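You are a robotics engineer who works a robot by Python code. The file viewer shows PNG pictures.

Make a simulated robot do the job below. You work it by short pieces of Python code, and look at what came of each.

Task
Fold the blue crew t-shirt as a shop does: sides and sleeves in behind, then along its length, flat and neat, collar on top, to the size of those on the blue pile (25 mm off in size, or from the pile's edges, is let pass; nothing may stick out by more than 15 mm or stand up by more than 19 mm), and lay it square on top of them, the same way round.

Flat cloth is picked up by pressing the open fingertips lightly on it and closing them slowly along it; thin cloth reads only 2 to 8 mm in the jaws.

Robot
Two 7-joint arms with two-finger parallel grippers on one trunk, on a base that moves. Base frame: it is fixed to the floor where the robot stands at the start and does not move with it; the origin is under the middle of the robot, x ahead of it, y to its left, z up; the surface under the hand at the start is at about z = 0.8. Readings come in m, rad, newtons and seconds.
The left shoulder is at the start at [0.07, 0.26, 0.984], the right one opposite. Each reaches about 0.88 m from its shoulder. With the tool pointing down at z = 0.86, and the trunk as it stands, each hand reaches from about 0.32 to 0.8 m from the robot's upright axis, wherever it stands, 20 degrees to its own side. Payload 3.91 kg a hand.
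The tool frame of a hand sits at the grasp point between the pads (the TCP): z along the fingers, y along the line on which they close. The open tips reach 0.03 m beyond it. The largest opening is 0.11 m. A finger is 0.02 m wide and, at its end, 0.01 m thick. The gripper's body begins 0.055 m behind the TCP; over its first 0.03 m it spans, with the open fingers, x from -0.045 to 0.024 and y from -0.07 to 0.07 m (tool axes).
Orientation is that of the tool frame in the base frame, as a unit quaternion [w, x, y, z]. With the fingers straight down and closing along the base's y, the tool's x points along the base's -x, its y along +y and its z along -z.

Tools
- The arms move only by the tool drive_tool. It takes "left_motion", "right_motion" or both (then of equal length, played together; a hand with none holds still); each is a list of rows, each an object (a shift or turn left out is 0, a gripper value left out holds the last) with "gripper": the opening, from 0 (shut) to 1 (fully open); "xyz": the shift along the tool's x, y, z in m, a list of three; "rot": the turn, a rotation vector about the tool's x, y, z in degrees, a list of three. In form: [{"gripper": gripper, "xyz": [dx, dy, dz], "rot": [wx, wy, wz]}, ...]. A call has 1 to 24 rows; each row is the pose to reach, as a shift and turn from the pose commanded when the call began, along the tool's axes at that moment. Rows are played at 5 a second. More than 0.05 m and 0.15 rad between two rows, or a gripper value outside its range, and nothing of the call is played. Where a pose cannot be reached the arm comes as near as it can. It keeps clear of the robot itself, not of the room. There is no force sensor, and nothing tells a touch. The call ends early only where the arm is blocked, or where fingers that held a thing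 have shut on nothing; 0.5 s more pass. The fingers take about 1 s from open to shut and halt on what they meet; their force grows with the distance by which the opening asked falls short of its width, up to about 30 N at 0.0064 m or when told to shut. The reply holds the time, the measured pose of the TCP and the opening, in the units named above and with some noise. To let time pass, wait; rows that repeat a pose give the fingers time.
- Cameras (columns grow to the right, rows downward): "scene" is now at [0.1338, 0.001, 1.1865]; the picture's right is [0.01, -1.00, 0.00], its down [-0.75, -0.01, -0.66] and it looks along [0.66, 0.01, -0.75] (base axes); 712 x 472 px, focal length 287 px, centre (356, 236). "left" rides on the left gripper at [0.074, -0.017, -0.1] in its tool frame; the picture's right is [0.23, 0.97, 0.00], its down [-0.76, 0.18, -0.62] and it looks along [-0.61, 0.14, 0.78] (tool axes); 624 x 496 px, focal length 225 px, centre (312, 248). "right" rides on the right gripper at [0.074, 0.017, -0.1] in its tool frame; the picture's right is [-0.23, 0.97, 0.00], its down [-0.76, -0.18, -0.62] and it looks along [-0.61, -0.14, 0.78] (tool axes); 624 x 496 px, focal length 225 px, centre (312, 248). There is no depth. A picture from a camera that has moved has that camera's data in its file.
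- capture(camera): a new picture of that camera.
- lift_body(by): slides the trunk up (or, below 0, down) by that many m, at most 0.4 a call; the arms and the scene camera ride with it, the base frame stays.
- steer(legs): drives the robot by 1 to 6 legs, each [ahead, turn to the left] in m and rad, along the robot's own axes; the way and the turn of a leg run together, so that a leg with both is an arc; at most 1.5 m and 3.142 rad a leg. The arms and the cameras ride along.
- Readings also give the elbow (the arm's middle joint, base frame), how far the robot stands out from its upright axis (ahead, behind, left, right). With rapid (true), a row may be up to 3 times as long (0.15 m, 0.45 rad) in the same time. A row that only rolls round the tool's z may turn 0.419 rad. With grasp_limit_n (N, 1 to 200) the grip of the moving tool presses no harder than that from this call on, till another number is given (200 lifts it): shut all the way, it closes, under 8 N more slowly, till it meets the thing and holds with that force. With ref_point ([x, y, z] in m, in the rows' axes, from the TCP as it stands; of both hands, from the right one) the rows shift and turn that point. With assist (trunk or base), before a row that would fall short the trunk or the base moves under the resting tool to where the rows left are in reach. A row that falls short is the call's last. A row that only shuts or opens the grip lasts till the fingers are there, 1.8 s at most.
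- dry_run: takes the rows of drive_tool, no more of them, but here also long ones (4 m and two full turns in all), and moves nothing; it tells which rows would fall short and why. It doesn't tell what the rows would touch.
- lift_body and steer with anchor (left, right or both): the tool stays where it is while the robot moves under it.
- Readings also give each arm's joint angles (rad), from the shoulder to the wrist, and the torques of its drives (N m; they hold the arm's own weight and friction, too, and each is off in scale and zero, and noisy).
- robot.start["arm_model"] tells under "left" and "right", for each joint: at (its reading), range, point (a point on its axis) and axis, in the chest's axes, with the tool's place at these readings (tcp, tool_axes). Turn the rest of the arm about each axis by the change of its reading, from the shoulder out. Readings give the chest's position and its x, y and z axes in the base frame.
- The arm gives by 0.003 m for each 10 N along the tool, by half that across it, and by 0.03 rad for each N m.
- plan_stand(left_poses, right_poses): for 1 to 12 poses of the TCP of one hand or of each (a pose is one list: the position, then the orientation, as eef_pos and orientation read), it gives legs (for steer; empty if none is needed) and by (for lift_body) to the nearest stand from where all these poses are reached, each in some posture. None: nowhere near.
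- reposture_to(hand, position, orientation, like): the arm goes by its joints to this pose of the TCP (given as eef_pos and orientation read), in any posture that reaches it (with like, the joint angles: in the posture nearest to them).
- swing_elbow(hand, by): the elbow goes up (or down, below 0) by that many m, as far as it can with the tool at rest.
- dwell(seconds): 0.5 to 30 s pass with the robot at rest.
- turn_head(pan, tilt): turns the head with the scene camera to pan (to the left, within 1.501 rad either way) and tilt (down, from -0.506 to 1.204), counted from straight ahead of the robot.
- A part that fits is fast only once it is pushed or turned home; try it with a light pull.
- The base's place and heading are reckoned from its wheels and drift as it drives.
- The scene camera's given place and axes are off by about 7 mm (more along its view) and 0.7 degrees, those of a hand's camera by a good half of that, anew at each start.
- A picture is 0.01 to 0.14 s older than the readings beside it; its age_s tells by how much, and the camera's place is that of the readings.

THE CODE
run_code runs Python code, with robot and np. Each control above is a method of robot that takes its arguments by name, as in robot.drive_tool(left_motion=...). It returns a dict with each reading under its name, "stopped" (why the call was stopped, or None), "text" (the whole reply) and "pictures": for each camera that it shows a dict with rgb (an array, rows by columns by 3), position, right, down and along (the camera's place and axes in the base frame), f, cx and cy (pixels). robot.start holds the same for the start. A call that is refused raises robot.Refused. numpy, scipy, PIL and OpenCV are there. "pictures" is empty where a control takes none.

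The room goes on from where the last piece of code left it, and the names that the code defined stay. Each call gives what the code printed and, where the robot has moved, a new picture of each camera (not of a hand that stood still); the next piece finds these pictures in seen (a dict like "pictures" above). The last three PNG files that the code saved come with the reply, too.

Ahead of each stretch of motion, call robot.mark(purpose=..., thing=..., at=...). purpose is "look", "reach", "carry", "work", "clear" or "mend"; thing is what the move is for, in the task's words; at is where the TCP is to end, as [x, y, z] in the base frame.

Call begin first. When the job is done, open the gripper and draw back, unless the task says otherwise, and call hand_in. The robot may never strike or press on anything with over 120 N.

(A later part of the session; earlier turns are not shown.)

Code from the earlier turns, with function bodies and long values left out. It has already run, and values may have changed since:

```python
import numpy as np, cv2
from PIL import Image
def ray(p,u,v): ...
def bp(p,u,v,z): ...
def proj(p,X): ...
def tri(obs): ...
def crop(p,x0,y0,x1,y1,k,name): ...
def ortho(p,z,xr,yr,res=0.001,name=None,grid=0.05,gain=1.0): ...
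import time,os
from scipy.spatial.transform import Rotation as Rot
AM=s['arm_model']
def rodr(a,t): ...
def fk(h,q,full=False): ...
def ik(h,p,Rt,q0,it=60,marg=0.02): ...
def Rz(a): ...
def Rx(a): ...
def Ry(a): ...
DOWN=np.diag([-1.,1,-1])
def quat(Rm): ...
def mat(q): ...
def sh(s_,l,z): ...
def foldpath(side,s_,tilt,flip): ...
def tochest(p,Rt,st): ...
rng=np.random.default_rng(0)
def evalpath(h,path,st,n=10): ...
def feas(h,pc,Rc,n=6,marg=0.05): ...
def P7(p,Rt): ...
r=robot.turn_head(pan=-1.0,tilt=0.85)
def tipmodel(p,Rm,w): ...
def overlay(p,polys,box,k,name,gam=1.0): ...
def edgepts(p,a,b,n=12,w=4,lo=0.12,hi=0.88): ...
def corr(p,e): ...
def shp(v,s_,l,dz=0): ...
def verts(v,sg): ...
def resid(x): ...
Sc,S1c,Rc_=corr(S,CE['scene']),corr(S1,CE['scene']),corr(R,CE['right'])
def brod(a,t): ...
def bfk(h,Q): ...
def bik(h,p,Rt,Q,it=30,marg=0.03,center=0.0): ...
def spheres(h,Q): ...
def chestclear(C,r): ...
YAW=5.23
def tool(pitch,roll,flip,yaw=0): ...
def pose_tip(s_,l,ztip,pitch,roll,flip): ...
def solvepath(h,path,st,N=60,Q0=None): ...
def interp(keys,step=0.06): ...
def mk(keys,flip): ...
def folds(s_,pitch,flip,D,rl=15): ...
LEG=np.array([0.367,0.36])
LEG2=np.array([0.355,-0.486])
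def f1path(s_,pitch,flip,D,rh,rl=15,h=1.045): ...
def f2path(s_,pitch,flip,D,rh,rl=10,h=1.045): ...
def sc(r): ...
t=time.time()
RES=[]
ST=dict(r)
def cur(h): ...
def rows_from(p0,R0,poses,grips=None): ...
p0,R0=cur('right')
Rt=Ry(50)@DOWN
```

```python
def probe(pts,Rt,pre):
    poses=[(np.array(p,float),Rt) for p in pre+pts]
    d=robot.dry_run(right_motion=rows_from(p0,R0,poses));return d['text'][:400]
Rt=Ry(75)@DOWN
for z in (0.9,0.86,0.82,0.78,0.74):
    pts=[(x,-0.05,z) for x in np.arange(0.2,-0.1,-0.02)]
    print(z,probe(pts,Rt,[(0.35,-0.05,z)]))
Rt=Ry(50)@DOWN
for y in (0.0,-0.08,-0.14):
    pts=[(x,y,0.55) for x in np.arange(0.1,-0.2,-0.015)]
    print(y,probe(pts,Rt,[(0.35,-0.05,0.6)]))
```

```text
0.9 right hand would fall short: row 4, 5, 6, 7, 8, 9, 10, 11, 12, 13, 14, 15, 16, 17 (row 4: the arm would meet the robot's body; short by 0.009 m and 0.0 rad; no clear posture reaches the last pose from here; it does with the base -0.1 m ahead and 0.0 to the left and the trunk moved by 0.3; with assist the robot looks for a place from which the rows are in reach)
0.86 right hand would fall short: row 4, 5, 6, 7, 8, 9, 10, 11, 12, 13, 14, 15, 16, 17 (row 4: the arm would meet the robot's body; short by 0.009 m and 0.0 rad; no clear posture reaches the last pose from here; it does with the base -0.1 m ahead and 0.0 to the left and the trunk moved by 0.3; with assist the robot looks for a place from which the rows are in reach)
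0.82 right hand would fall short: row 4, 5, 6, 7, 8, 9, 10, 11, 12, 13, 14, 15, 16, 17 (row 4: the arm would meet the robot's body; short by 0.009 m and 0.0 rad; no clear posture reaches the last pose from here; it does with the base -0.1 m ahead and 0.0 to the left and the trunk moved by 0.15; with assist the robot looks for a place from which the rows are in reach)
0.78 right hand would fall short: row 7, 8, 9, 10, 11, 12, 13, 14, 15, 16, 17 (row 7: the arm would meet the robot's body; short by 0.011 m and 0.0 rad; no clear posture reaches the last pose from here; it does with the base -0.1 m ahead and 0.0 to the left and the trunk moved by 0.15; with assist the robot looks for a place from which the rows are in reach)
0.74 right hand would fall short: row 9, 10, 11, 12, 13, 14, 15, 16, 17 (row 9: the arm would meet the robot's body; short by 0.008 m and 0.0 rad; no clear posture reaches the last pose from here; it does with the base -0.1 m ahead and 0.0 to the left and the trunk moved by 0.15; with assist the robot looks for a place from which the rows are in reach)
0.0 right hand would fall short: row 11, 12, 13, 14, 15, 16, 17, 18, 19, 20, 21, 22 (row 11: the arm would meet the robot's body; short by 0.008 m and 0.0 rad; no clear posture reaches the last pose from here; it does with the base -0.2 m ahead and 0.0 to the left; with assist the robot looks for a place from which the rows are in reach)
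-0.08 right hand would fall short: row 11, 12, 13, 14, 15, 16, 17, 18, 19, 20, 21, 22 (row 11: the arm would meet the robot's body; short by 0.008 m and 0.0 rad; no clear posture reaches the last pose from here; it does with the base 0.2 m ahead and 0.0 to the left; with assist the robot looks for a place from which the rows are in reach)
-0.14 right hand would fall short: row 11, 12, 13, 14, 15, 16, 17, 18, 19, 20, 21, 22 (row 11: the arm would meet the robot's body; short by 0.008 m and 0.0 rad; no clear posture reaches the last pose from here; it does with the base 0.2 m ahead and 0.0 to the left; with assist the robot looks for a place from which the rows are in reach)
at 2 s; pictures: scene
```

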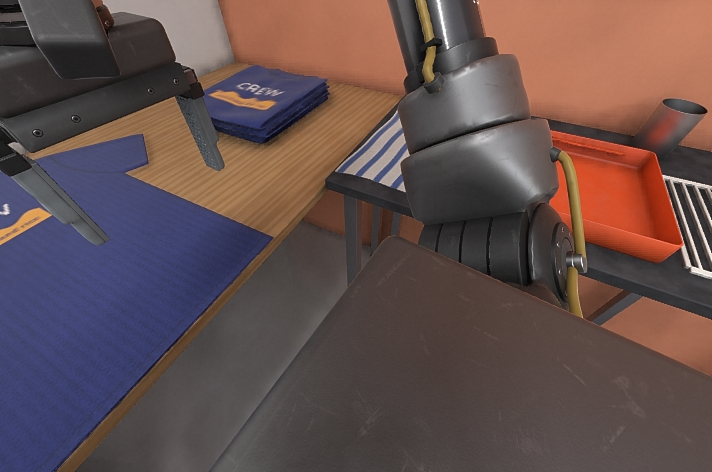

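```python
def chestclear(C,r):
    d=np.abs(C[:,2:]-np.array([0,0,-0.0575]))-np.array([0.14,0.185,0.1225])
    d1=np.linalg.norm(np.maximum(d,0),axis=2)+np.minimum(d.max(2),0)-r[2:]
    d2=np.linalg.norm(C[:,2:]-np.array([0.05,0,0.2]),axis=2)-0.12-r[2:]
    return np.minimum(d1,d2).min(1)
def score(x,fl=0,N=24):
    bx,by,hd,l1,l2,D,pf,pn=x
    if np.linalg.norm(LEG-[bx,by])<0.30 or bx>0.25:return -2,None
    out=[]
    for h,f,lf in (('right',f2path(0.035,pn,fl,D,10,5),l2),('left',f1path(0.625,pf,0,D,-10,5),l1),('left',f2path(0.625,pf,0,D,-15,15),l2),('right',f1path(0.035,pn,fl,D,15),l1)):
        a=sc(solvepath(h,f,(bx,by,hd,lf),N));out.append(a)
        if a<-0.5:return -1+0.1*len(out),out
    return min(out),out
t=time.time();RES=[]
lo=np.array([0.15,-0.05,-70,0.1,0.12,0.12,10,-15]);hi=np.array([0.25,0.16,-30,0.3,0.35,0.24,30,10])
while time.time()-t<60:
    x=rng.uniform(lo,hi);a,o=score(x)
    if a>-0.5:RES.append((a,*x,*o))
while time.time()-t<150 and RES:
    RES.sort(reverse=True);x=np.clip(np.array(RES[rng.integers(min(6,len(RES)))][1:9])+rng.normal(size=8)*(hi-lo)*0.1,lo,hi);a,o=score(x)
    if a>-0.5:RES.append((a,*x,*o))
RES.sort(reverse=True);print('sc bx by hd l1 l2 D pf pn | near2 far1 far2 near1');print(np.array(RES[:20]),len(RES))
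```

```text
sc bx by hd l1 l2 D pf pn | near2 far1 far2 near1
[[  0.38    0.25    0.082 -60.172   0.113   0.343   0.24   30.     10.      0.4     0.38    0.56    0.39 ]
 [  0.36    0.25    0.084 -59.471   0.106   0.339   0.24   26.87    6.207   0.36    0.39    0.56    0.4  ]
 [  0.35    0.25    0.083 -61.646   0.1     0.295   0.24   30.     10.      0.35    0.41    0.47    0.41 ]
 [  0.35    0.25    0.082 -61.827   0.223   0.309   0.24   28.304  10.      0.36    0.35    0.51    0.44 ]
 [  0.35    0.25    0.078 -60.198   0.191   0.305   0.24   26.517  10.      0.35    0.36    0.51    0.39 ]
 [  0.35    0.25    0.078 -59.541   0.189   0.339   0.24   28.423  10.      0.38    0.35    0.56    0.37 ]
 [  0.35    0.245   0.075 -59.474   0.114   0.316   0.24   30.     10.      0.35    0.38    0.56    0.35 ]
 [  0.35    0.244   0.083 -58.204   0.119   0.299   0.231  30.     10.      0.35    0.35    0.56    0.35 ]
 [  0.34    0.25    0.082 -59.163   0.165   0.32    0.24   29.337  10.      0.39    0.34    0.56    0.38 ]
 [  0.34    0.246   0.077 -59.472   0.114   0.322   0.24   27.781   8.105   0.34    0.35    0.56    0.37 ]
 [  0.34    0.246   0.078 -58.826   0.171   0.31    0.237  30.      8.736   0.34    0.35    0.56    0.37 ]
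 [  0.34    0.245   0.08  -63.029   0.121   0.339   0.24   28.078  10.      0.34    0.46    0.56    0.44 ]
 [  0.34    0.231   0.082 -59.687   0.103   0.343   0.24   28.088   7.861   0.34    0.37    0.56    0.38 ]
 [  0.34    0.231   0.089 -59.319   0.147   0.32    0.224  30.     10.      0.34    0.38    0.56    0.39 ]
 [  0.33    0.25    0.08  -58.77    0.1     0.339   0.238  29.037   6.55    0.35    0.33    0.56    0.35 ]
 [  0.33    0.25    0.071 -60.254   0.149   0.323   0.24   29.209   9.73    0.33    0.38    0.56    0.36 ]
 [  0.33    0.249   0.083 -60.617   0.1     0.35    0.225  30.     10.      0.33    0.4     0.56    0.35 ]
 [  0.33    0.247   0.085 -59.779   0.1     0.277   0.237  28.512   7.789   0.33    0.33    0.44    0.4  ]
 [  0.33    0.244   0.07  -59.241   0.127   0.325   0.24   29.478  10.      0.34    0.39    0.56    0.33 ]
 [  0.32    0.25    0.082 -59.857   0.1     0.294   0.24   26.148   8.988   0.35    0.41    0.49    0.32 ]] 251
at 2 s; pictures: none, as the robot has not moved
```

```python
Rt=Ry(50)@DOWN
for y in (-0.16,-0.18,-0.2,-0.22,-0.26):
    pts=[(x,y,0.55) for x in np.arange(0.1,-0.15,-0.015)]
    print(y,probe(pts,Rt,[(0.35,-0.05,0.6)])[:150])
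st=(0.24,0.08,-60,0.17);D=0.22
for h,f,lf in (('left',f1path(0.625,25,0,D,-10,5),0.15),('left',f2path(0.625,25,0,D,-15,15),0.3),('right',f1path(0.03,5,0,D,15),0.15),('right',f2path(0.03,5,0,D,10,5),0.3),('right',f1path(0.03,5,1,D,15),0.15),('right',f2path(0.03,5,1,D,10,5),0.3)):
    q,info=solvepath(h,f,(*st[:3],lf),200);print(h,info)
    if q is not None:print(q[[0,len(q)//2,-1]])
```

```text
-0.16 right hand would fall short: row 11, 12, 13, 14, 15, 16, 17, 18 (row 11: the arm would meet the robot's body; short by 0.008 m and 0.0 rad; no clear p
-0.18 every row is in reach
-0.2 every row is in reach
-0.22 right hand would fall short: row 2, 3, 4 (row 2: joint 3, 7 at its end (1 is at the shoulder); short by 0.044 m and 0.017 rad; another posture of the 
-0.26 right hand would fall short: row 2, 3, 4, 5, 6, 7, 8, 9, 10, 11 (row 2: joint 3, 7 at its end (1 is at the shoulder); short by 0.154 m and 0.0 rad; an
left {'sc': np.float64(0.44), 'marg': np.float64(0.28), 'jump': np.float64(0.45), 'cl': np.float64(0.061), 'zl': np.float64(0.95)}
[[ 1.778 -0.06   2.179  1.637  0.57  -0.019 -2.027]
 [ 2.189 -0.086  1.997  1.762  0.778  0.188 -2.191]
 [ 1.604  0.049  2.246  0.586  0.667  0.758 -1.514]]
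left {'sc': np.float64(0.53), 'marg': np.float64(0.27), 'jump': np.float64(0.14), 'cl': np.float64(0.073), 'zl': np.float64(0.95)}
[[ 1.387 -0.015  2.133  1.494  0.571 -0.277 -1.832]
 [ 1.823 -0.121  2.062  1.222  0.77   0.128 -1.6  ]
 [ 1.392  0.02   2.108  1.568  0.699 -0.575 -1.835]]
right {'sc': np.float64(0.37), 'marg': np.float64(0.12), 'jump': np.float64(0.19), 'cl': np.float64(0.05), 'zl': np.float64(0.97)}
[[ 1.648 -0.169 -1.806  2.195 -1.293 -0.163  2.773]
 [ 2.144  0.099 -1.618  2.177 -0.923  0.514  2.737]
 [ 1.792  0.201 -2.076  1.676 -0.914  0.386  1.953]]
right {'sc': np.float64(0.23), 'marg': np.float64(0.06), 'jump': np.float64(0.17), 'cl': np.float64(0.037), 'zl': np.float64(0.97)}
[[ 1.263 -0.287 -2.074  1.929 -1.239 -0.496  2.643]
 [ 1.948  0.212 -1.966  1.831 -1.008  0.391  2.096]
 [ 1.346 -0.341 -2.108  1.964 -1.27  -0.483  2.746]]
right {'sc': np.float64(0.43), 'marg': np.float64(0.19), 'jump': np.float64(0.16), 'cl': np.float64(0.048), 'zl': np.float64(0.97)}
[[ 1.792 -0.214 -1.946  2.201 -1.073 -0.145 -0.354]
 [ 2.186  0.096 -1.669  2.179 -0.858  0.519 -0.399]
 [ 1.801  0.196 -2.094  1.678 -0.894  0.391 -1.182]]
right {'sc': np.float64(0.23), 'marg': np.float64(0.05), 'jump': np.float64(0.17), 'cl': np.float64(0.037), 'zl': np.float64(0.97)}
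[[ 1.276 -0.294 -2.088  1.931 -1.22  -0.49  -0.494]
 [ 1.952  0.21  -1.973  1.831 -1.     0.393 -1.044]
 [ 1.36  -0.349 -2.122  1.966 -1.248 -0.477 -0.391]]
at 2 s; pictures: scene
```

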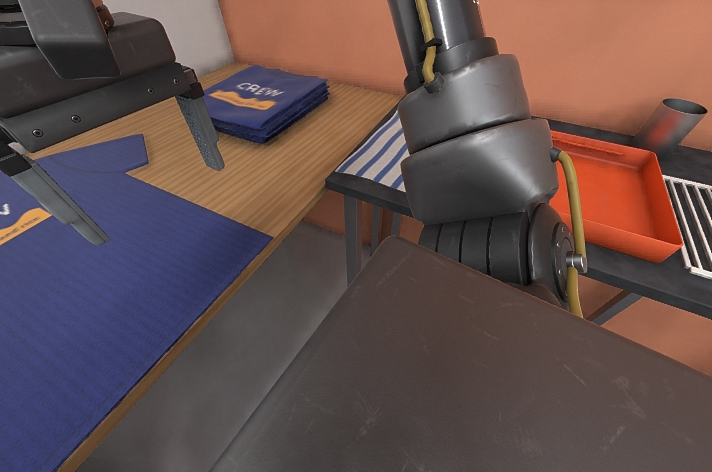

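```python
def seeds(h,q3,q7=None,N=80):
    m=AM[h];Q=rng.uniform(m['lo'],m['hi'],(N,7));Q[:,0]=rng.uniform(1.2,2.6,N);Q[:,1]=rng.uniform(-0.3,1.0,N);Q[:,2]=q3+rng.uniform(-.3,.3,N);Q[:,3]=rng.uniform(0.8,2,N);Q[:,4]=rng.uniform(-1,1,N);Q[:,5]=rng.uniform(-1,1,N)
    if q7 is not None:Q[:,6]=q7+rng.uniform(-.5,.5,N)
    return Q
for f,lf in ((f1path(0.625,25,0,D,-10,5),0.15),(f2path(0.625,25,0,D,-15,15),0.3)):
    for q3 in (-2.4,):
        m=AM['left'];Q=seeds('left',q3,None,200)
        pc,Rc=tochest(*f[0],(*st[:3],lf));Q,e=bik('left',pc,Rc,Q,40,center=1);Q=Q[(e<1e-3)&(Q[:,2]<-1)];print(len(Q))
        if len(Q):
            q,info=solvepath('left',f,(*st[:3],lf),Q0=Q);print(info)
            if q is not None:print(q[[0,len(q)//2,-1]],bfk('left',q[[0,len(q)//2,-1]])[2][:,3])
# length fold pinch and lay on the pile
PC=np.array([0.775,-0.635]);PY=5.0
def midpose(l,flip,pitch=0,roll=0):
    Rt=Rz(YAW+90)@Rx(roll)@Ry(-pitch)@DOWN@Rz(180*flip);return sh(0.335,l,0.80)-0.03*Rt[:,2],Rt
def pilepose(a,b,z,flip,pitch,roll):
    Rt=Rz(PY)@Rx(roll)@Ry(-pitch)@DOWN@Rz(180*flip);return np.r_[PC,z]+Rz(PY)@np.array([a,b,0])-0.03*Rt[:,2],Rt
for stp in [(0.25,-0.18,-60,0.2),(0.25,-0.18,-50,0.2),(0.25,-0.18,-60,0.3)]:
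  for h,a in (('left',0.11),('right',-0.11)):
    for fl in (0,1):
      for pitch in (0,20):
        path=[pilepose(a,b,z,fl,pitch,rl) for b,z,rl in zip(np.linspace(-0.17,0.14,8),np.linspace(1.18,0.875,8),np.linspace(-45,-30,8))]
        q,info=solvepath(h,path,stp,100);print(stp,h,fl,pitch,info if q is None else (float(info['sc']),q[0],q[-1]))
for h,l in (('left',-D+0.11),('right',-D-0.11)):
    for fl in (0,1):
        q,info=solvepath(h,[midpose(l,fl)],(0.24,0.08,-60,0.2),100);print(h,fl,info if q is None else (float(info['sc']),q[0]))
```

```text
112
5
129
12
(0.25, -0.18, -60, 0.2) left 0 0 (0.33, array([ 2.024,  0.237, -2.333,  0.584, -0.575,  0.691, -2.686]), array([ 1.83 ,  1.077, -2.163,  1.865, -0.689, -0.144, -2.857]))
(0.25, -0.18, -60, 0.2) left 0 20 (0.5, array([ 2.067,  0.202, -2.21 ,  0.788, -0.837,  0.178, -2.669]), array([ 1.773,  0.943, -2.106,  2.021, -0.942, -0.628, -2.533]))
(0.25, -0.18, -60, 0.2) left 1 0 (0.48, array([ 1.995,  0.221, -2.232,  0.505, -0.694,  0.679,  0.329]), array([ 1.7  ,  1.109, -1.959,  1.857, -0.787, -0.166,  0.249]))
(0.25, -0.18, -60, 0.2) left 1 20 (0.5, array([ 2.035,  0.214, -2.091,  0.753, -0.905,  0.118,  0.384]), array([ 1.746,  0.953, -2.062,  2.019, -0.966, -0.633,  0.601]))
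(0.25, -0.18, -60, 0.2) right 0 0 0
(0.25, -0.18, -60, 0.2) right 0 20 (-0.15, array([ 1.362, -0.354, -0.529,  1.018,  0.275, -1.621, -0.915]), array([ 0.772, -0.304, -1.319,  1.578,  0.44 , -1.826, -0.281]))
(0.25, -0.18, -60, 0.2) right 1 0 0
(0.25, -0.18, -60, 0.2) right 1 20 (-0.05, array([ 1.362, -0.336, -0.48 ,  1.033, -0.015, -1.626,  2.467]), array([ 0.818, -0.312, -1.404,  1.554,  0.682, -1.842,  2.712]))
(0.25, -0.18, -50, 0.2) left 0 0 0
(0.25, -0.18, -50, 0.2) left 0 20 (-0.17, array([ 1.657, -0.265,  0.149,  0.298,  0.398, -1.066,  0.887]), array([ 0.517,  0.192, -0.32 ,  1.861,  0.808, -1.763,  0.594]))
(0.25, -0.18, -50, 0.2) left 1 0 0
(0.25, -0.18, -50, 0.2) left 1 20 (-0.28, array([ 1.59 , -0.231,  0.021,  0.425,  0.211, -1.163, -2.043]), array([ 0.464,  0.076, -0.09 ,  1.888,  0.313, -1.735, -2.299]))
(0.25, -0.18, -50, 0.2) right 0 0 1
(0.25, -0.18, -50, 0.2) right 0 20 (0.2, array([ 2.197, -0.034, -2.121,  1.14 , -1.087, -0.014,  1.659]), array([ 1.729, -0.371, -1.964,  1.623, -1.369, -0.444,  2.553]))
(0.25, -0.18, -50, 0.2) right 1 0 1
(0.25, -0.18, -50, 0.2) right 1 20 (0.19, array([ 2.258, -0.073, -2.276,  1.177, -0.968,  0.08 , -1.387]), array([ 1.729, -0.371, -1.964,  1.623, -1.369, -0.443, -0.589]))
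(0.25, -0.18, -60, 0.3) left 0 0 (0.4, array([ 1.849,  0.011,  2.244,  0.452,  1.038,  0.084, -1.025]), array([ 1.635, -0.03 ,  2.264,  1.657,  1.132, -0.453, -2.101]))
(0.25, -0.18, -60, 0.3) left 0 20 (0.49, array([ 1.937,  0.281, -2.17 ,  0.958, -0.745, -0.032, -2.626]), array([ 1.523,  0.908, -2.139,  1.872, -0.636, -0.733, -2.738]))
(0.25, -0.18, -60, 0.3) left 1 0 (0.51, array([ 1.882,  0.347, -2.123,  0.762, -0.607,  0.412,  0.334]), array([ 1.438,  1.053, -1.959,  1.724, -0.555, -0.226,  0.115]))
(0.25, -0.18, -60, 0.3) left 1 20 (0.52, array([ 1.902,  0.3  , -2.058,  0.939, -0.8  , -0.083,  0.438]), array([ 1.439,  0.939, -2.002,  1.868, -0.69 , -0.75 ,  0.359]))
(0.25, -0.18, -60, 0.3) right 0 0 0
(0.25, -0.18, -60, 0.3) right 0 20 (0.01, array([ 1.201, -0.254, -0.571,  1.112, -0.343, -1.528, -0.306]), array([ 0.651, -0.248, -1.283,  1.437, -0.072, -1.579,  0.169]))
(0.25, -0.18, -60, 0.3) right 1 0 0
(0.25, -0.18, -60, 0.3) right 1 20 (-0.04, array([ 1.439, -0.205, -0.742,  0.877, -1.126, -1.26 , -2.568]), array([ 0.693, -0.285, -1.159,  1.374, -0.755, -1.563, -2.405]))
left 0 (0.6, array([ 1.7  ,  0.812, -2.153,  2.172, -1.111, -0.193, -0.715]))
left 1 (0.6, array([ 1.692,  0.815, -2.14 ,  2.172, -1.12 , -0.194,  2.426]))
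right 0 0
right 1 0
at 2 s; pictures: none, as the robot has not moved
```

```python
def solveb(h,path,st,q3,q7=None,N=16):
    Q=seeds(h,q3,q7,N);pc,Rc=tochest(*path[0],st);Q,e=bik(h,pc,Rc,Q,25,center=1)
    ok=(e<1e-3)&(Q[:,2]*np.sign(q3)>1)
    if q7 is not None:ok&=np.abs(Q[:,6]-q7)<2.5
    if not ok.any():return None,0
    return solvepath(h,path,st,Q0=Q[ok])
for lf in (0.12,0.22,0.32):
  for hd in (-50,-60,-70):
    for nm,fp,rl in (('f1',f1path,0),('f2',f2path,15)):
        row=[]
        for rh in (-40,-20,0,20):
            q,info=solveb('left',fp(0.625,25,0,D,rh,rl),(0.25,0.08,hd,lf),-2.3)
            row.append(info if q is None else float(info['sc']))
        print(lf,hd,nm,row)
```

```text
0.12 -50 f1 [11, 10, 4, 3]
0.12 -50 f2 [0.34, 0.29, 4, 3]
0.12 -60 f1 [11, 11, 4, 3]
0.12 -60 f2 [0.31, 0.28, 4, 3]
0.12 -70 f1 [2, 2, 2, 2]
0.12 -70 f2 [11, 12, 4, 3]
0.22 -50 f1 [11, 10, 10, 4]
0.22 -50 f2 [0.31, 0.28, 5, 3]
0.22 -60 f1 [4, 11, 11, 4]
0.22 -60 f2 [0.28, 0.25, 6, 4]
0.22 -70 f1 [2, 4, 4, 3]
0.22 -70 f2 [10, 11, 6, 4]
0.32 -50 f1 [11, 10, 10, 5]
0.32 -50 f2 [0.55, 0.36, 0.2, 6]
0.32 -60 f1 [11, 11, 11, 10]
0.32 -60 f2 [0.47, 0.28, 6, 4]
0.32 -70 f1 [2, 3, 5, 5]
0.32 -70 f2 [9, 11, 11, 5]
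at 2 s; pictures: none, as the robot has not moved
```

```python
def optimize(fun,lo,hi,T1,T2,x0=None):
    t=time.time();RES=[]
    if x0 is not None:
        a,o=fun(np.array(x0,float));RES.append((a,*x0,*o))
    while time.time()-t<T1:
        x=rng.uniform(lo,hi);a,o=fun(x)
        if a>-0.5:RES.append((a,*x,*o))
    while time.time()-t<T1+T2 and RES:
        RES.sort(reverse=True);x=np.clip(np.array(RES[rng.integers(min(5,len(RES)))][1:1+len(lo)])+rng.normal(size=len(lo))*(hi-lo)*0.12,lo,hi);a,o=fun(x)
        if a>-0.5:RES.append((a,*x,*o))
    RES.sort(reverse=True);return RES
def mkscore(fp,D,rlf,rln,q3L=-2.3):
    def fun(x):
        bx,by,hd,lf,pf,pn,rf,rn=x
        if np.linalg.norm(LEG-[bx,by])<0.30:return -2,[0,0]
        a=sc(solveb('right',fp(0.03,pn,0,D,rn,rln),(bx,by,hd,lf),-2.0,2.3,8))
        if a<-0.5:return -1,[0,0]
        b=sc(solveb('left',fp(0.625,pf,0,D,rf,rlf),(bx,by,hd,lf),q3L,None,10))
        return min(a,b),[a,b]
    return fun
lo=np.array([0.15,-0.1,-75,0.1,10,-10,-30,-15]);hi=np.array([0.27,0.16,-30,0.38,25,10,10,30])
print('sc bx by hd lift pf pn rf rn near far')
for nm,fp,Dd,rlf,rln in (('f1 .2',f1path,0.2,10,15),('f2 .2',f2path,0.2,15,10),('f1 .14',f1path,0.14,10,15),('f2 .14',f2path,0.14,15,10)):
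    R_=optimize(mkscore(fp,Dd,rlf,rln),lo,hi,18,18);print(nm);print(np.array(R_[:4]))
```

```text
sc bx by hd lift pf pn rf rn near far
f1 .2
[]
f2 .2
[[  0.33    0.187   0.118 -44.008   0.348  24.433   5.296 -27.35    8.752   0.36    0.33 ]
 [  0.31    0.208   0.102 -45.25    0.38   23.799   8.199 -18.776   5.998   0.31    0.38 ]
 [  0.31    0.192   0.1   -48.134   0.356  25.     10.    -19.873   3.825   0.31    0.49 ]
 [  0.31    0.19    0.107 -44.365   0.346  25.      5.833 -29.297   5.033   0.31    0.53 ]]
f1 .14
[]
f2 .14
[]
at 2 s; pictures: none, as the robot has not moved
```

```python
print('sc bx by hd lift pf pn rf rn near far')
for nm,fp,Dd,rlf,rln in (('f1 .2',f1path,0.2,12,15),('f2 .2',f2path,0.2,15,10),('f1 .15',f1path,0.15,12,15),('f2 .15',f2path,0.15,15,10)):
    R_=optimize(mkscore(fp,Dd,rlf,rln,2.1),lo,hi,15,18);print(nm);print(np.array(R_[:4]))
```

```text
sc bx by hd lift pf pn rf rn near far
f1 .2
[[  0.43    0.22    0.094 -66.504   0.141  24.692   9.92  -10.166  23.419   0.43    0.46 ]
 [  0.41    0.257   0.064 -64.589   0.281  25.      9.202 -19.484  26.664   0.41    0.44 ]
 [  0.41    0.221   0.092 -66.384   0.185  25.      9.881 -14.052  17.877   0.41    0.43 ]
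 [  0.4     0.24    0.069 -66.941   0.258  25.     10.    -21.431  26.963   0.4     0.45 ]]
f2 .2
[[  0.32    0.175   0.125 -48.969   0.286  24.48    4.567 -30.    -15.      0.32    0.53 ]
 [  0.32    0.169   0.129 -49.703   0.303  25.      4.319 -30.    -15.      0.32    0.53 ]
 [  0.32    0.164   0.133 -50.152   0.291  25.      4.021 -30.    -15.      0.32    0.52 ]
 [  0.32    0.162   0.118 -49.335   0.294  24.175   9.369 -29.173 -15.      0.32    0.52 ]]
f1 .15
[[  0.36    0.214   0.088 -62.069   0.151  16.783   1.345 -11.676  30.      0.36    0.38 ]
 [  0.32    0.232   0.084 -59.186   0.153  17.131  -9.381 -20.826  30.      0.32    0.41 ]
 [  0.31    0.229   0.082 -61.058   0.142  18.527  -4.863 -15.382  27.012   0.31    0.48 ]
 [  0.31    0.225   0.092 -61.487   0.14   18.63   -5.936 -28.81   30.      0.31    0.46 ]]
f2 .15
[[  0.23    0.152   0.123 -43.679   0.375  25.      7.387 -30.      9.737   0.23    0.39 ]
 [  0.18    0.186   0.119 -46.734   0.358  25.      8.477 -14.32   12.544   0.18    0.46 ]
 [  0.17    0.168   0.127 -44.801   0.353  25.      0.545 -30.     21.337   0.17    0.54 ]
 [  0.16    0.178   0.105 -44.955   0.38   25.      9.277 -19.278   8.228   0.16    0.51 ]]
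at 2 s; pictures: none, as the robot has not moved
```

```python
D=0.2
def midpath(l,fl,pitch):
    p,Rt=midpose(l,fl,pitch);return [(p+[0,0,dz],Rt) for dz in np.linspace(0,0.38,6)]
def funmid(x):
    bx,by,hd,lf,pl,pr=x
    if np.linalg.norm(LEG-[bx,by])<0.30 or np.linalg.norm(LEG2-[bx,by])<0.31:return -2,[0,0]
    a=sc(solveb('right',midpath(-D-0.11,0,pr),(bx,by,hd,lf),-2.0,None,8))
    if a<-0.5:return -1,[0,0]
    b=sc(solveb('left',midpath(-D+0.11,0,pl),(bx,by,hd,lf),2.1,None,10))
    return min(a,b),[a,b]
R_=optimize(funmid,np.array([0.1,-0.18,-65,0.1,-20,-20]),np.array([0.27,0.12,0,0.38,20,20]),15,15);print('sc bx by hd lf pl pr right left');print(np.array(R_[:8]))
def pilepath(a,fl,pitch,r0,r1):return [pilepose(a,b,z,fl,pitch,rl) for b,z,rl in zip(np.linspace(-0.17,0.14,7),np.linspace(1.18,0.875,7),np.linspace(r0,r1,7))]
def funpile(x):
    bx,by,hd,lf,pl,pr,r0l,r0r=x
    if np.linalg.norm(LEG2-[bx,by])<0.305:return -2,[0,0]
    a=sc(solveb('right',pilepath(-0.11,0,pr,r0r,-25),(bx,by,hd,lf),-2.0,None,8))
    if a<-0.5:return -1,[0,0]
    b=sc(solveb('left',pilepath(0.11,0,pl,r0l,-25),(bx,by,hd,lf),2.1,None,10))
    return min(a,b),[a,b]
R_=optimize(funpile,np.array([0.15,-0.25,-70,0.1,-10,-10,-55,-55]),np.array([0.29,-0.1,-35,0.38,20,20,-10,-10]),20,25);print('sc bx by hd lf pl pr r0l r0r right left');print(np.array(R_[:8]))
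print(midpose(0,0,20)[1])
```

```text
sc bx by hd lf pl pr right left
[[  0.31    0.214  -0.18  -22.907   0.288 -20.     13.853   0.35    0.31 ]
 [  0.3     0.216  -0.18  -22.807   0.232 -20.     16.065   0.38    0.3  ]
 [  0.29    0.223  -0.18  -22.031   0.312 -20.      7.635   0.31    0.29 ]
 [  0.29    0.208  -0.18  -21.143   0.313 -20.     11.431   0.34    0.29 ]
 [  0.29    0.201  -0.18  -20.625   0.326 -20.     11.164   0.29    0.29 ]
 [  0.28    0.215  -0.18  -21.169   0.297 -20.     11.936   0.4     0.28 ]
 [  0.27    0.213  -0.18  -21.062   0.257 -20.      9.453   0.34    0.27 ]
 [  0.27    0.211  -0.177 -21.366   0.218 -19.594  14.763   0.37    0.27 ]]
sc bx by hd lf pl pr r0l r0r right left
[[  0.32    0.29   -0.138 -59.196   0.337  -2.192  18.877 -52.388 -48.173   0.32    0.32 ]
 [  0.31    0.287  -0.137 -59.932   0.289  -4.487  20.    -55.    -47.985   0.31    0.36 ]
 [  0.3     0.29   -0.128 -59.3     0.371   0.913  20.    -53.385 -38.958   0.36    0.3  ]
 [  0.3     0.29   -0.155 -56.811   0.35   -0.191  20.    -55.    -47.63    0.34    0.3  ]
 [  0.3     0.29   -0.158 -58.439   0.359   4.489  20.    -55.    -44.264   0.3     0.3  ]
 [  0.3     0.29   -0.186 -52.957   0.349  -8.27   20.    -55.    -42.309   0.3     0.33 ]
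 [  0.3     0.281  -0.184 -51.967   0.38   -4.597  19.656 -55.    -32.425   0.31    0.3  ]
 [  0.3     0.277  -0.147 -58.291   0.38    5.187  20.    -55.    -40.95    0.3     0.3  ]]
[[ 0.086 -0.996 -0.031]
 [-0.936 -0.091  0.341]
 [-0.342  0.    -0.94 ]]
at 2 s; pictures: none, as the robot has not moved
```

```python
def branch_feas(h,p,Rt,st,sgn,N=30):
    Q=seeds(h,2.2*sgn,None,N);pc,Rc=tochest(p,Rt,st);Q,e=bik(h,pc,Rc,Q,30,center=1);ok=(e<1e-3)&(Q[:,2]*sgn>0.5)
    if not ok.any():return None
    Q=Q[ok];m=AM[h];mg=np.minimum(Q-m['lo'],m['hi']-Q).min(1);return Q[np.argmax(mg)],mg.max()
st=(0.25,0.05,-60,0.2)
for l,z in ((-0.138,0.8),(-0.07,1.045),(-0.2,0.92),(-0.26,0.815),(-0.32,0.815)):
    for pitch,roll in ((15,0),(25,0),(35,0),(25,10),(25,-10),(25,-20)):
        a=branch_feas('left',*pose_tip(0.625,l,z,pitch,roll,0),st,-1)
        print(l,z,pitch,roll,None if a is None else (a[0],round(a[1],2)))
```

```text
-0.138 0.8 15 0 None
-0.138 0.8 25 0 (array([ 1.747,  0.971, -2.313,  1.61 , -1.058, -0.351, -2.937]), np.float64(0.06))
-0.138 0.8 35 0 (array([ 1.677,  0.936, -2.269,  1.677, -1.151, -0.581, -2.796]), np.float64(0.21))
-0.138 0.8 25 10 (array([ 1.732,  0.826, -2.364,  1.481, -1.167, -0.224, -2.937]), np.float64(0.06))
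-0.138 0.8 25 -10 (array([ 1.776,  1.097, -2.339,  1.715, -0.879, -0.445, -2.972]), np.float64(0.03))
-0.138 0.8 25 -20 (array([ 0.527,  1.211, -0.629,  1.743, -1.097, -0.704,  2.925]), np.float64(0.08))
-0.07 1.045 15 0 None
-0.07 1.045 25 0 None
-0.07 1.045 35 0 None
-0.07 1.045 25 10 None
-0.07 1.045 25 -10 None
-0.07 1.045 25 -20 None
-0.2 0.92 15 0 None
-0.2 0.92 25 0 (array([ 2.011,  0.822, -2.367,  1.54 , -1.216, -0.117, -2.913]), np.float64(0.09))
-0.2 0.92 35 0 (array([ 1.971,  0.792, -2.349,  1.636, -1.288, -0.325, -2.768]), np.float64(0.18))
-0.2 0.92 25 10 (array([ 1.98 ,  0.668, -2.454,  1.392, -1.275,  0.028, -2.972]), np.float64(0.03))
-0.2 0.92 25 -10 (array([ 2.019,  0.971, -2.294,  1.665, -1.137, -0.249, -2.894]), np.float64(0.11))
-0.2 0.92 25 -20 (array([ 2.011,  1.114, -2.246,  1.769, -1.016, -0.363, -2.915]), np.float64(0.09))
-0.26 0.815 15 0 (array([ 1.428,  0.726, -1.585,  0.921, -1.356, -0.273,  2.895]), np.float64(0.11))
-0.26 0.815 25 0 (array([ 1.72 ,  0.63 , -2.377,  1.223, -1.013, -0.084, -2.927]), np.float64(0.07))
-0.26 0.815 35 0 (array([ 0.669,  0.505, -0.547,  1.319,  1.005, -1.694,  0.392]), np.float64(0.31))
-0.26 0.815 25 10 (array([ 0.792,  0.458, -0.504,  1.105,  0.836, -1.836,  0.362]), np.float64(0.17))
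-0.26 0.815 25 -10 (array([ 1.734,  0.771, -2.323,  1.386, -0.89 , -0.238, -2.895]), np.float64(0.11))
-0.26 0.815 25 -20 (array([ 0.834,  0.894, -0.669,  1.408, -1.248, -0.839,  2.813]), np.float64(0.19))
-0.32 0.815 15 0 (array([ 1.475,  0.428, -1.844,  0.411, -1.256,  0.008,  2.744]), np.float64(0.21))
-0.32 0.815 25 0 (array([ 1.365,  0.545, -1.42 ,  0.701, -1.317, -0.56 ,  2.792]), np.float64(0.15))
-0.32 0.815 35 0 (array([ 1.175,  0.558, -1.009,  0.854, -1.334, -1.057,  2.725]), np.float64(0.13))
-0.32 0.815 25 10 (array([ 1.324,  0.363, -0.933,  0.245, -1.195, -1.014,  2.252]), np.float64(0.21))
-0.32 0.815 25 -10 (array([ 1.201,  0.695, -1.107,  0.988, -1.268, -0.733,  2.806]), np.float64(0.2))
-0.32 0.815 25 -20 (array([ 0.944,  0.754, -0.707,  1.188, -1.164, -0.879,  2.67 ]), np.float64(0.3))
at 2 s; pictures: none, as the robot has not moved
```

```python
def both(x):
    bx,by,hd,l1,l2,D,pf,pn,rf,rn1,rn2=x
    if np.linalg.norm(LEG-[bx,by])<0.305:return -2,[0]*4
    out=[]
    for h,f,lf,q7 in (('right',f2path(0.03,pn,0,D,rn2,5),l2,2.3),('left',f1path(0.625,pf,1,D,rf,10),l1,0.2),('left',f2path(0.625,pf,1,D,rf,15),l2,0.2),('right',f1path(0.03,pn,0,D,rn1,15),l1,2.3)):
        a=sc(solveb(h,f,(bx,by,hd,lf),-2.1,q7,6));out.append(a)
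        if a<-0.5:return -1,[0]*4
    return min(out),out
lo=np.array([0.18,0.0,-70,0.12,0.15,0.16,22,-5,-25,0,-15]);hi=np.array([0.26,0.13,-45,0.3,0.36,0.24,28,10,5,30,20])
R_=optimize(both,lo,hi,30,90,x0=[0.24,0.075,-59,0.17,0.32,0.23,27,8,-10,15,5])
print('sc bx by hd l1 l2 D pf pn rf rn1 rn2 | near2 far1 far2 near1');print(np.array(R_[:12]))
```

```text
sc bx by hd l1 l2 D pf pn rf rn1 rn2 | near2 far1 far2 near1
[[ -1.      0.24    0.075 -59.      0.17    0.32    0.23   27.      8.    -10.     15.      5.      0.      0.      0.      0.   ]]
at 2 s; pictures: none, as the robot has not moved
```

```python
st=(0.24,0.07,-60,0.22)
for l,z in ((-0.138,0.8),(-0.07,1.045),(-0.2,0.92),(-0.26,0.815),(-0.32,0.815),(-0.3,1.045)):
    for pitch,roll in ((25,10),(25,0),(35,0),(25,-10),(25,-20),(25,-35)):
        a=branch_feas('left',*pose_tip(0.625,l,z,pitch,roll,1),st,-1)
        print(l,z,pitch,roll,None if a is None else (a[0],round(a[1],2)))
```

```text
-0.138 0.8 25 10 (array([ 1.603,  0.8  , -2.21 ,  1.326, -1.196, -0.25 ,  0.108]), np.float64(0.27))
-0.138 0.8 25 0 (array([ 1.606,  0.943, -2.154,  1.478, -1.073, -0.364,  0.124]), np.float64(0.39))
-0.138 0.8 35 0 (array([ 1.573,  0.901, -2.172,  1.551, -1.123, -0.581,  0.266]), np.float64(0.34))
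-0.138 0.8 25 -10 (array([ 1.536,  1.091, -2.033,  1.592, -0.933, -0.473,  0.068]), np.float64(0.53))
-0.138 0.8 25 -20 (array([ 1.348,  1.228, -1.817,  1.674, -0.75 , -0.547, -0.051]), np.float64(0.72))
-0.138 0.8 25 -35 (array([ 1.202,  1.347, -1.827,  1.743, -0.279, -0.53 , -0.194]), np.float64(0.74))
-0.07 1.045 25 10 None
-0.07 1.045 25 0 (array([ 2.477,  1.052, -2.515,  1.807, -1.436, -0.067,  0.148]), np.float64(0.03))
-0.07 1.045 35 0 None
-0.07 1.045 25 -10 (array([ 2.52 ,  1.224, -2.418,  1.888, -1.436, -0.166,  0.151]), np.float64(0.03))
-0.07 1.045 25 -20 (array([ 2.482,  1.405, -2.243,  1.956, -1.436, -0.256,  0.123]), np.float64(0.03))
-0.07 1.045 25 -35 (array([ 1.865,  1.63 , -1.571,  2.044, -1.244, -0.321,  0.042]), np.float64(0.22))
-0.2 0.92 25 10 (array([ 1.857,  0.649, -2.323,  1.233, -1.316, -0.015,  0.08 ]), np.float64(0.15))
-0.2 0.92 25 0 (array([ 1.886,  0.8  , -2.245,  1.41 , -1.233, -0.146,  0.157]), np.float64(0.23))
-0.2 0.92 35 0 (array([ 1.87 ,  0.766, -2.271,  1.513, -1.273, -0.344,  0.307]), np.float64(0.19))
-0.2 0.92 25 -10 (array([ 1.887,  0.945, -2.177,  1.553, -1.133, -0.269,  0.188]), np.float64(0.33))
-0.2 0.92 25 -20 (array([ 1.851,  1.086, -2.1  ,  1.668, -1.005, -0.379,  0.169]), np.float64(0.46))
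-0.2 0.92 25 -35 (array([ 1.524,  1.293, -1.726,  1.786, -0.773, -0.513,  0.017]), np.float64(0.69))
-0.26 0.815 25 10 (array([ 1.518,  0.422, -2.23 ,  0.684, -1.206,  0.028, -0.104]), np.float64(0.26))
-0.26 0.815 25 0 (array([ 1.575,  0.606, -2.161,  1.015, -1.08 , -0.136,  0.053]), np.float64(0.39))
-0.26 0.815 35 0 (array([ 1.556,  0.588, -2.167,  1.111, -1.113, -0.36 ,  0.171]), np.float64(0.35))
-0.26 0.815 25 -10 (array([ 1.555,  0.766, -2.048,  1.215, -0.966, -0.294,  0.085]), np.float64(0.5))
-0.26 0.815 25 -20 (array([ 1.484,  0.906, -1.929,  1.361, -0.816, -0.417,  0.053]), np.float64(0.64))
-0.26 0.815 25 -35 (array([ 1.004,  1.07 , -1.299,  1.49 , -0.594, -0.576, -0.242]), np.float64(0.87))
-0.32 0.815 25 10 (array([ 1.297,  0.289, -0.711,  0.084, -0.737, -1.13 , -1.369]), np.float64(0.05))
-0.32 0.815 25 0 (array([ 1.481,  0.363, -2.177,  0.525, -1.081,  0.058, -0.118]), np.float64(0.38))
-0.32 0.815 35 0 (array([ 1.486,  0.392, -2.152,  0.72 , -1.089, -0.221,  0.017]), np.float64(0.38))
-0.32 0.815 25 -10 (array([ 1.515,  0.579, -2.044,  0.907, -0.959, -0.171,  0.014]), np.float64(0.51))
-0.32 0.815 25 -20 (array([ 1.45 ,  0.742, -1.874,  1.113, -0.836, -0.345,  0.001]), np.float64(0.63))
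-0.32 0.815 25 -35 (array([ 1.148,  0.92 , -1.442,  1.299, -0.597, -0.525, -0.212]), np.float64(0.87))
-0.3 1.045 25 10 None
-0.3 1.045 25 0 (array([ 1.985,  0.453, -2.339,  0.882, -1.33 ,  0.212, -0.066]), np.float64(0.14))
-0.3 1.045 35 0 (array([ 2.001,  0.469, -2.326,  1.074, -1.332, -0.015,  0.098]), np.float64(0.13))
-0.3 1.045 25 -10 (array([ 2.048,  0.62 , -2.263,  1.155, -1.215,  0.064,  0.103]), np.float64(0.25))
-0.3 1.045 25 -20 (array([ 2.062,  0.772, -2.18 ,  1.346, -1.119, -0.084,  0.19 ]), np.float64(0.35))
-0.3 1.045 25 -35 (array([ 2.007,  0.983, -2.048,  1.557, -0.947, -0.287,  0.224]), np.float64(0.52))
at 2 s; pictures: none, as the robot has not moved
```

```python
def both(x):
    bx,by,hd,l1,l2,D,pf,pn,rf,rn1,rn2,re=x
    if np.linalg.norm(LEG-[bx,by])<0.305:return -2,[0]*4
    out=[]
    for h,f,lf,q7 in (('right',f2path(0.03,pn,0,D,rn2,5),l2,2.3),('left',f1path(0.625,pf,1,D,rf,re),l1,0.2),('left',f2path(0.625,pf,1,D,rf/2,15),l2,0.2),('right',f1path(0.03,pn,0,D,rn1,15),l1,2.3)):
        a=sc(solveb(h,f,(bx,by,hd,lf),-2.1,q7,6));out.append(a)
        if a<-0.5:return -1,[0]*4
    return min(out)+0.003*re,out
lo=np.array([0.18,0.0,-70,0.2,0.25,0.17,22,-5,-40,0,-15,-8]);hi=np.array([0.265,0.13,-45,0.36,0.38,0.25,30,10,-15,30,20,10])
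R_=optimize(both,lo,hi,30,100,x0=[0.25,0.065,-58,0.27,0.32,0.22,28,8,-30,15,5,-5])
print('sc bx by hd l1 l2 D pf pn rf rn1 rn2 re | near2 far1 far2 near1');print(np.array(R_[:12]))
```

```text
sc bx by hd l1 l2 D pf pn rf rn1 rn2 re | near2 far1 far2 near1
[[  0.366   0.265   0.068 -59.827   0.226   0.35    0.247  25.793  10.    -38.772  26.379  -1.896  -8.      0.41    0.45    0.56    0.39 ]
 [  0.364   0.265   0.07  -59.486   0.244   0.347   0.243  26.847   8.23  -40.     28.16    2.091  -5.356   0.38    0.41    0.56    0.42 ]
 [  0.364   0.253   0.077 -61.816   0.216   0.37    0.24   26.168   9.76  -40.     24.734  -6.161  -5.375   0.38    0.43    0.56    0.46 ]
 [  0.363   0.265   0.064 -58.498   0.235   0.338   0.25   25.955   8.687 -40.     23.466   0.64   -5.747   0.39    0.39    0.56    0.38 ]
 [  0.359   0.265   0.068 -60.042   0.259   0.341   0.249  25.396   8.19  -36.105  20.51    4.722  -6.926   0.38    0.4     0.56    0.4  ]
 [  0.359   0.263   0.065 -58.875   0.239   0.352   0.25   25.347   7.364 -40.     17.764   2.052  -7.086   0.38    0.41    0.56    0.38 ]
 [  0.357   0.261   0.066 -59.64    0.253   0.327   0.25   25.728   8.816 -40.     18.457   1.491  -7.778   0.38    0.41    0.56    0.39 ]
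 [  0.356   0.265   0.066 -58.879   0.255   0.351   0.25   25.748   7.503 -32.954  20.454  15.023  -8.      0.38    0.42    0.56    0.39 ]
 [  0.356   0.265   0.063 -61.149   0.217   0.341   0.25   25.825  10.    -40.     23.428   1.756  -8.      0.38    0.45    0.56    0.39 ]
 [  0.356   0.265   0.06  -58.499   0.237   0.35    0.25   26.892   9.838 -36.774  28.632  -5.061  -8.      0.4     0.44    0.56    0.38 ]
 [  0.349   0.265   0.067 -62.945   0.258   0.332   0.25   27.655  10.    -37.219  15.966   4.078  -6.863   0.37    0.45    0.56    0.4  ]
 [  0.346   0.265   0.068 -57.357   0.261   0.357   0.243  28.832   9.103 -40.     25.97   -0.192  -7.899   0.41    0.4     0.56    0.37 ]]
at 2 s; pictures: none, as the robot has not moved
```

```python
def tocur(p,Rt,st):
    pc,Rc=tochest(p,Rt,st);Cx=np.array(ST['chest axes']).T
    return np.array(ST['chest position'])+Cx@pc,Cx@Rc
def dry(left=None,right=None):
    kw={}
    n=max(len(x) for x in(left,right) if x is not None)
    for h,ps in(('left',left),('right',right)):
        if ps is not None:
            ps=list(ps)+[ps[-1]]*(n-len(ps));kw[h+'_motion']=rows_from(*cur(h),ps)
    return robot.dry_run(**kw)['text']
st1=(0.26,0.065,-60,0.22);st2=(0.26,0.065,-60,0.34);D=0.23
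for nm,stx,fL,fR in (('f1',st1,f1path(0.625,24,1,D,-35,-3),f1path(0.03,8,0,D,22,15)),('f2',st2,f2path(0.625,24,1,D,-15,15),f2path(0.03,8,0,D,0,5))):
    Lp=[tocur(*x,stx) for x in fL];Rp=[tocur(*x,stx) for x in fR]
    pr,Rr=cur('right');pl,Rl=cur('left')
    pre=[(pr+(Rp[0][0]+[0,0,0.1]-pr)*k,Rz(-295*k)@Rr) for k in (1/3,2/3,1)]
    prl=[(pl+(Lp[0][0]+[0,0,0.1]-pl)*k,Rz(-115*k)@Rl) for k in (1/3,2/3)]+[(Lp[0][0]+[0,0,0.1],Lp[0][1])]
    print(nm,len(Lp),dry(prl+Lp,pre+Rp))
```

```text
f1 12 right hand would fall short: row 2, 3, 4, 5, 6, 7, 8, 9, 10, 11, 12, 13, 14, 15 (row 2: joint 5, 7 at its end (1 is at the shoulder); short by 0.06 m and 2.234 rad; another posture of the arm reaches the last pose; with assist the robot looks for a place from which the rows are in reach)
f2 13 right hand would fall short: row 2, 3, 4, 5, 6, 7, 8, 9, 10, 11, 12, 13, 14, 15, 16 (row 2: joint 4, 5, 7 at its end (1 is at the shoulder); short by 0.074 m and 2.077 rad; another posture of the arm reaches the last pose; with assist the robot looks for a place from which the rows are in reach)
at 2 s; pictures: scene
```

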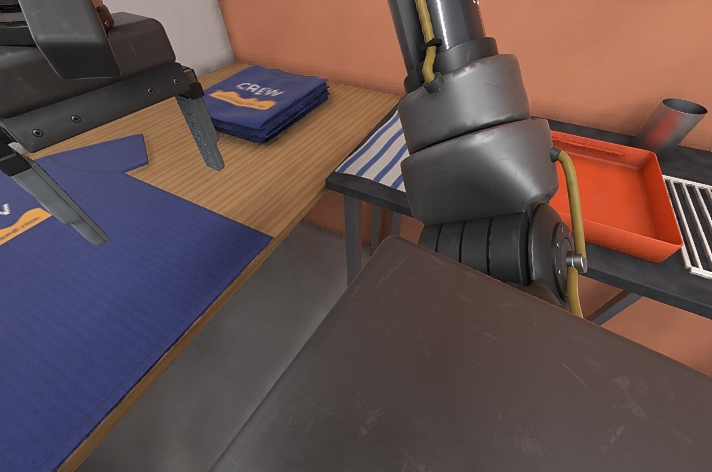

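```python
def rows_from(p0,R0,poses,grips=None):
    out=[];prev=np.zeros(3)
    for i,(p,Rt) in enumerate(poses):
        v=Rot.from_matrix(R0.T@Rt).as_rotvec(degrees=True);n=np.linalg.norm(v)
        if n>1e-6:
            v2=v*(n-360)/n
            if np.linalg.norm(v2-prev)<np.linalg.norm(v-prev):v=v2
        prev=v
        row={'xyz':[float(a) for a in R0.T@(np.asarray(p)-p0)],'rot':[float(a) for a in v]}
        if grips is not None and grips[i] is not None:row['gripper']=float(grips[i])
        out.append(row)
    return out
for nm,stx,fL,fR in (('f1',st1,f1path(0.625,24,1,D,-35,-3),f1path(0.03,8,0,D,22,15)),('f2',st2,f2path(0.625,24,1,D,-15,15),f2path(0.03,8,0,D,0,5))):
    Lp=[tocur(*x,stx) for x in fL];Rp=[tocur(*x,stx) for x in fR]
    pr,Rr=cur('right');pl,Rl=cur('left')
    pre=[(pr+(Rp[0][0]+[0,0,0.1]-pr)*k,Rz(-295*k)@Rr) for k in (1/3,2/3,1)]
    prl=[(pl+(Lp[0][0]+[0,0,0.1]-pl)*k,Rz(-115*k)@Rl) for k in (1/3,2/3)]+[(Lp[0][0]+[0,0,0.1],Lp[0][1])]
    print(nm,len(Lp),dry(prl+Lp,pre+Rp))
    print(Lp[0][0],Rp[0][0])
```

```text
f1 12 every row is in reach
[0.522 0.547 0.607] [0.276 0.014 0.61 ]
f2 13 every row is in reach
[0.48  0.566 0.487] [0.234 0.033 0.49 ]
at 2 s; pictures: scene
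```

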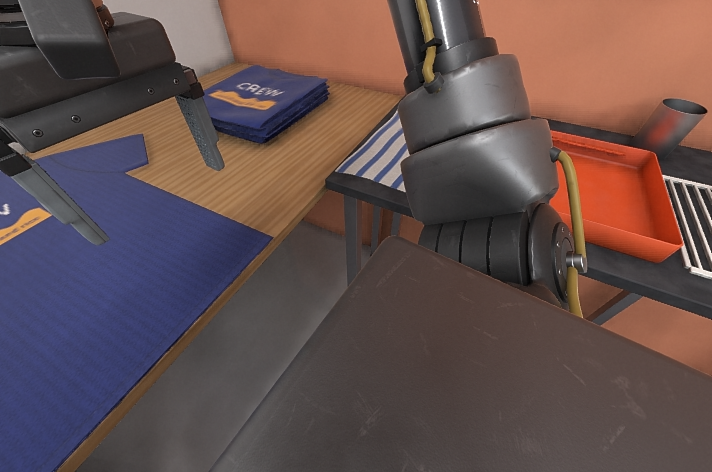

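```python
def test(stx,fL,fR):
    Lp=[tocur(*x,stx) for x in fL];Rp=[tocur(*x,stx) for x in fR]
    pr,Rr=cur('right');pl,Rl=cur('left')
    pre=[(pr+(Rp[0][0]+[0,0,0.1]-pr)*k,Rz(-295*k)@Rr) for k in (1/3,2/3,1)]
    prl=[(pl+(Lp[0][0]+[0,0,0.1]-pl)*k,Rz(-115*k)@Rl) for k in (1/3,2/3)]+[(Lp[0][0]+[0,0,0.1],Lp[0][1])]
    t=dry(prl+Lp,pre+Rp);return t[:130]
for b in ((0.245,0.07,-60),(0.24,0.07,-63),(0.235,0.08,-58)):
  for D in (0.2,0.23):
    for pf,re in ((20,0),(24,0),(24,8)):
        print(b,D,pf,re,'f1',test((*b,0.2),f1path(0.625,pf,1,D,-30,re),f1path(0.03,0,0,D,22,15)))
    print(b,D,'f2',test((*b,0.32),f2path(0.625,20,1,D,-15,15),f2path(0.03,3,0,D,0,8)))
Image.fromarray(overlay(Sc,[],(130,290,290,420),6,None,0.6)).save('c1.png')
print([np.round(bp(Sc,u,v,0),3) for u,v in((253,403),(262,401),(262,392))])
```

```text
(0.245, 0.07, -60) 0.2 20 0 f1 every row is in reach
(0.245, 0.07, -60) 0.2 24 0 f1 every row is in reach
(0.245, 0.07, -60) 0.2 24 8 f1 left hand would fall short: row 15 (row 15: joint 3 at its end (1 is at the shoulder); short by 0.008 m and 0.017 rad; another pos
(0.245, 0.07, -60) 0.2 f2 right hand would fall short: row 16 (row 16: the arm would meet the robot's body; short by 0.009 m and 0.0 rad; the last pose is i
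(0.245, 0.07, -60) 0.23 20 0 f1 left hand would fall short: row 15 (row 15: joint 3 at its end (1 is at the shoulder); short by 0.008 m and 0.017 rad; another pos
(0.245, 0.07, -60) 0.23 24 0 f1 every row is in reach
(0.245, 0.07, -60) 0.23 24 8 f1 left hand would fall short: row 15 (row 15: joint 3 at its end (1 is at the shoulder); short by 0.03 m and 0.052 rad; another post
(0.245, 0.07, -60) 0.23 f2 every row is in reach
(0.24, 0.07, -63) 0.2 20 0 f1 every row is in reach
(0.24, 0.07, -63) 0.2 24 0 f1 every row is in reach
(0.24, 0.07, -63) 0.2 24 8 f1 every row is in reach
(0.24, 0.07, -63) 0.2 f2 right hand would fall short: row 3, 16 (row 3: joint 2, 5 at its end (1 is at the shoulder); short by 0.006 m and 0.052 rad; the l
(0.24, 0.07, -63) 0.23 20 0 f1 every row is in reach
(0.24, 0.07, -63) 0.23 24 0 f1 every row is in reach
(0.24, 0.07, -63) 0.23 24 8 f1 left hand would fall short: row 15 (row 15: joint 3 at its end (1 is at the shoulder); short by 0.02 m and 0.035 rad; another post
(0.24, 0.07, -63) 0.23 f2 every row is in reach
(0.235, 0.08, -58) 0.2 20 0 f1 left hand would fall short: row 15 (row 15: joint 3 at its end (1 is at the shoulder); short by 0.006 m and 0.017 rad; another pos
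(0.235, 0.08, -58) 0.2 24 0 f1 every row is in reach
(0.235, 0.08, -58) 0.2 24 8 f1 left hand would fall short: row 15 (row 15: joint 3 at its end (1 is at the shoulder); short by 0.028 m and 0.052 rad; another pos
(0.235, 0.08, -58) 0.2 f2 every row is in reach
(0.235, 0.08, -58) 0.23 20 0 f1 left hand would fall short: row 15 (row 15: joint 3 at its end (1 is at the shoulder); short by 0.029 m and 0.052 rad; another pos
(0.235, 0.08, -58) 0.23 24 0 f1 left hand would fall short: row 15 (row 15: joint 3 at its end (1 is at the shoulder); short by 0.022 m and 0.035 rad; another pos
(0.235, 0.08, -58) 0.23 24 8 f1 left hand would fall short: row 15 (row 15: joint 3 at its end (1 is at the shoulder); short by 0.049 m and 0.105 rad; the last po
(0.235, 0.08, -58) 0.23 f2 every row is in reach
[array([0.367, 0.373, 0.   ]), array([0.374, 0.342, 0.   ]), array([0.404, 0.349, 0.   ])]
at 2 s; pictures: scene, c1.png
```

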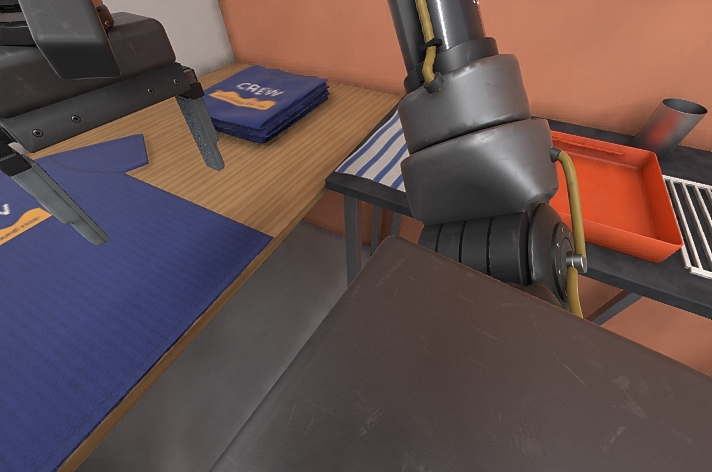

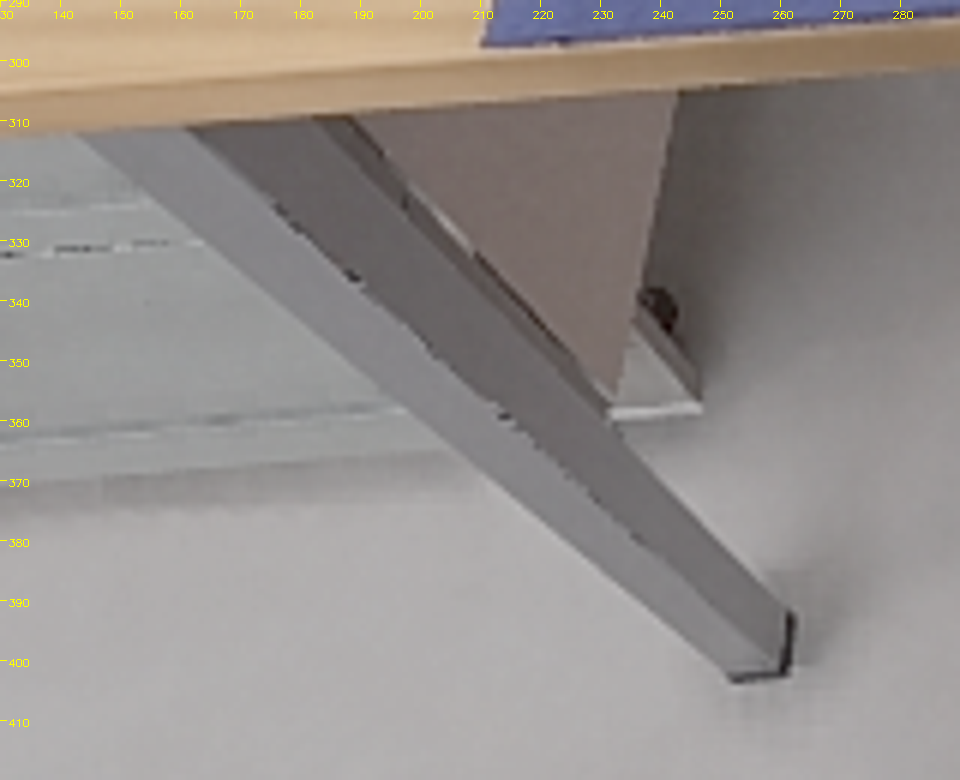

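```python
def upd(r):
    global ST
    ST={k:v for k,v in r.items() if k!='pictures'}
    return r
def show(r):
    print('stopped',r.get('stopped'),'clock',r['clock'])
    for h in('left','right'):print(h,r[h+'_eef_pos'],r[h+'_grip_width'],r[h+'_joint angles'])
robot.mark(purpose="reach",thing="blue crew t-shirt, right fold line",at=[1.0,-0.11,0.83])
r=upd(robot.lift_body(by=0.2))
r=upd(robot.steer(legs=[[0.254,0.465],[0,-1.512]]));print(r['text'])
r=upd(robot.turn_head(pan=0.85,tilt=0.98))
```

```text
clock: 12.4
left_eef_pos: [0.8642, 0.1829, 1.2618]
left_orientation: [0.001, 0.118, 0.993, 0.001]
left_grip_width: 0.1099
left_joint angles: [2.485, 0.134, -2.56, 1.098, -1.466, 1.129, 2.103]
left_joint torques: [20.1, -0.59, 2.64, -6.99, -0.23, -0.09, -0.12]
left_elbow: [0.624, 0.268, 1.467]
right_eef_pos: [0.5537, -0.1743, 1.2348]
right_orientation: [0.001, 0.117, 0.993, 0.0]
right_grip_width: 0.1099
right_joint angles: [2.48, 0.443, -1.569, 2.101, -1.463, 0.902, -3.002]
right_joint torques: [10.68, -1.35, 6.58, -4.21, -0.02, 0.08, 0.02]
right_elbow: [0.432, -0.394, 1.464]
trunk travel left (down, up): [-0.694, 0.246]
robot x, y, heading: [0.2447, 0.0558, -0.234]
stands out: [0.63, 0.28, 0.37, 0.45]
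chest position: [0.244, 0.0568, 1.184]
chest axes: [[0.9722, -0.2342, -0.0002], [0.2342, 0.9722, 0.0], [0.0002, -0.0001, 1.0]]
head pan, tilt: [-1.002, 0.848]
stopped in leg 2: the robot was blocked (the scanner: something stands in the base's way); the commanded pose is now the measured one
at 15 s; pictures: scene, right, left
```

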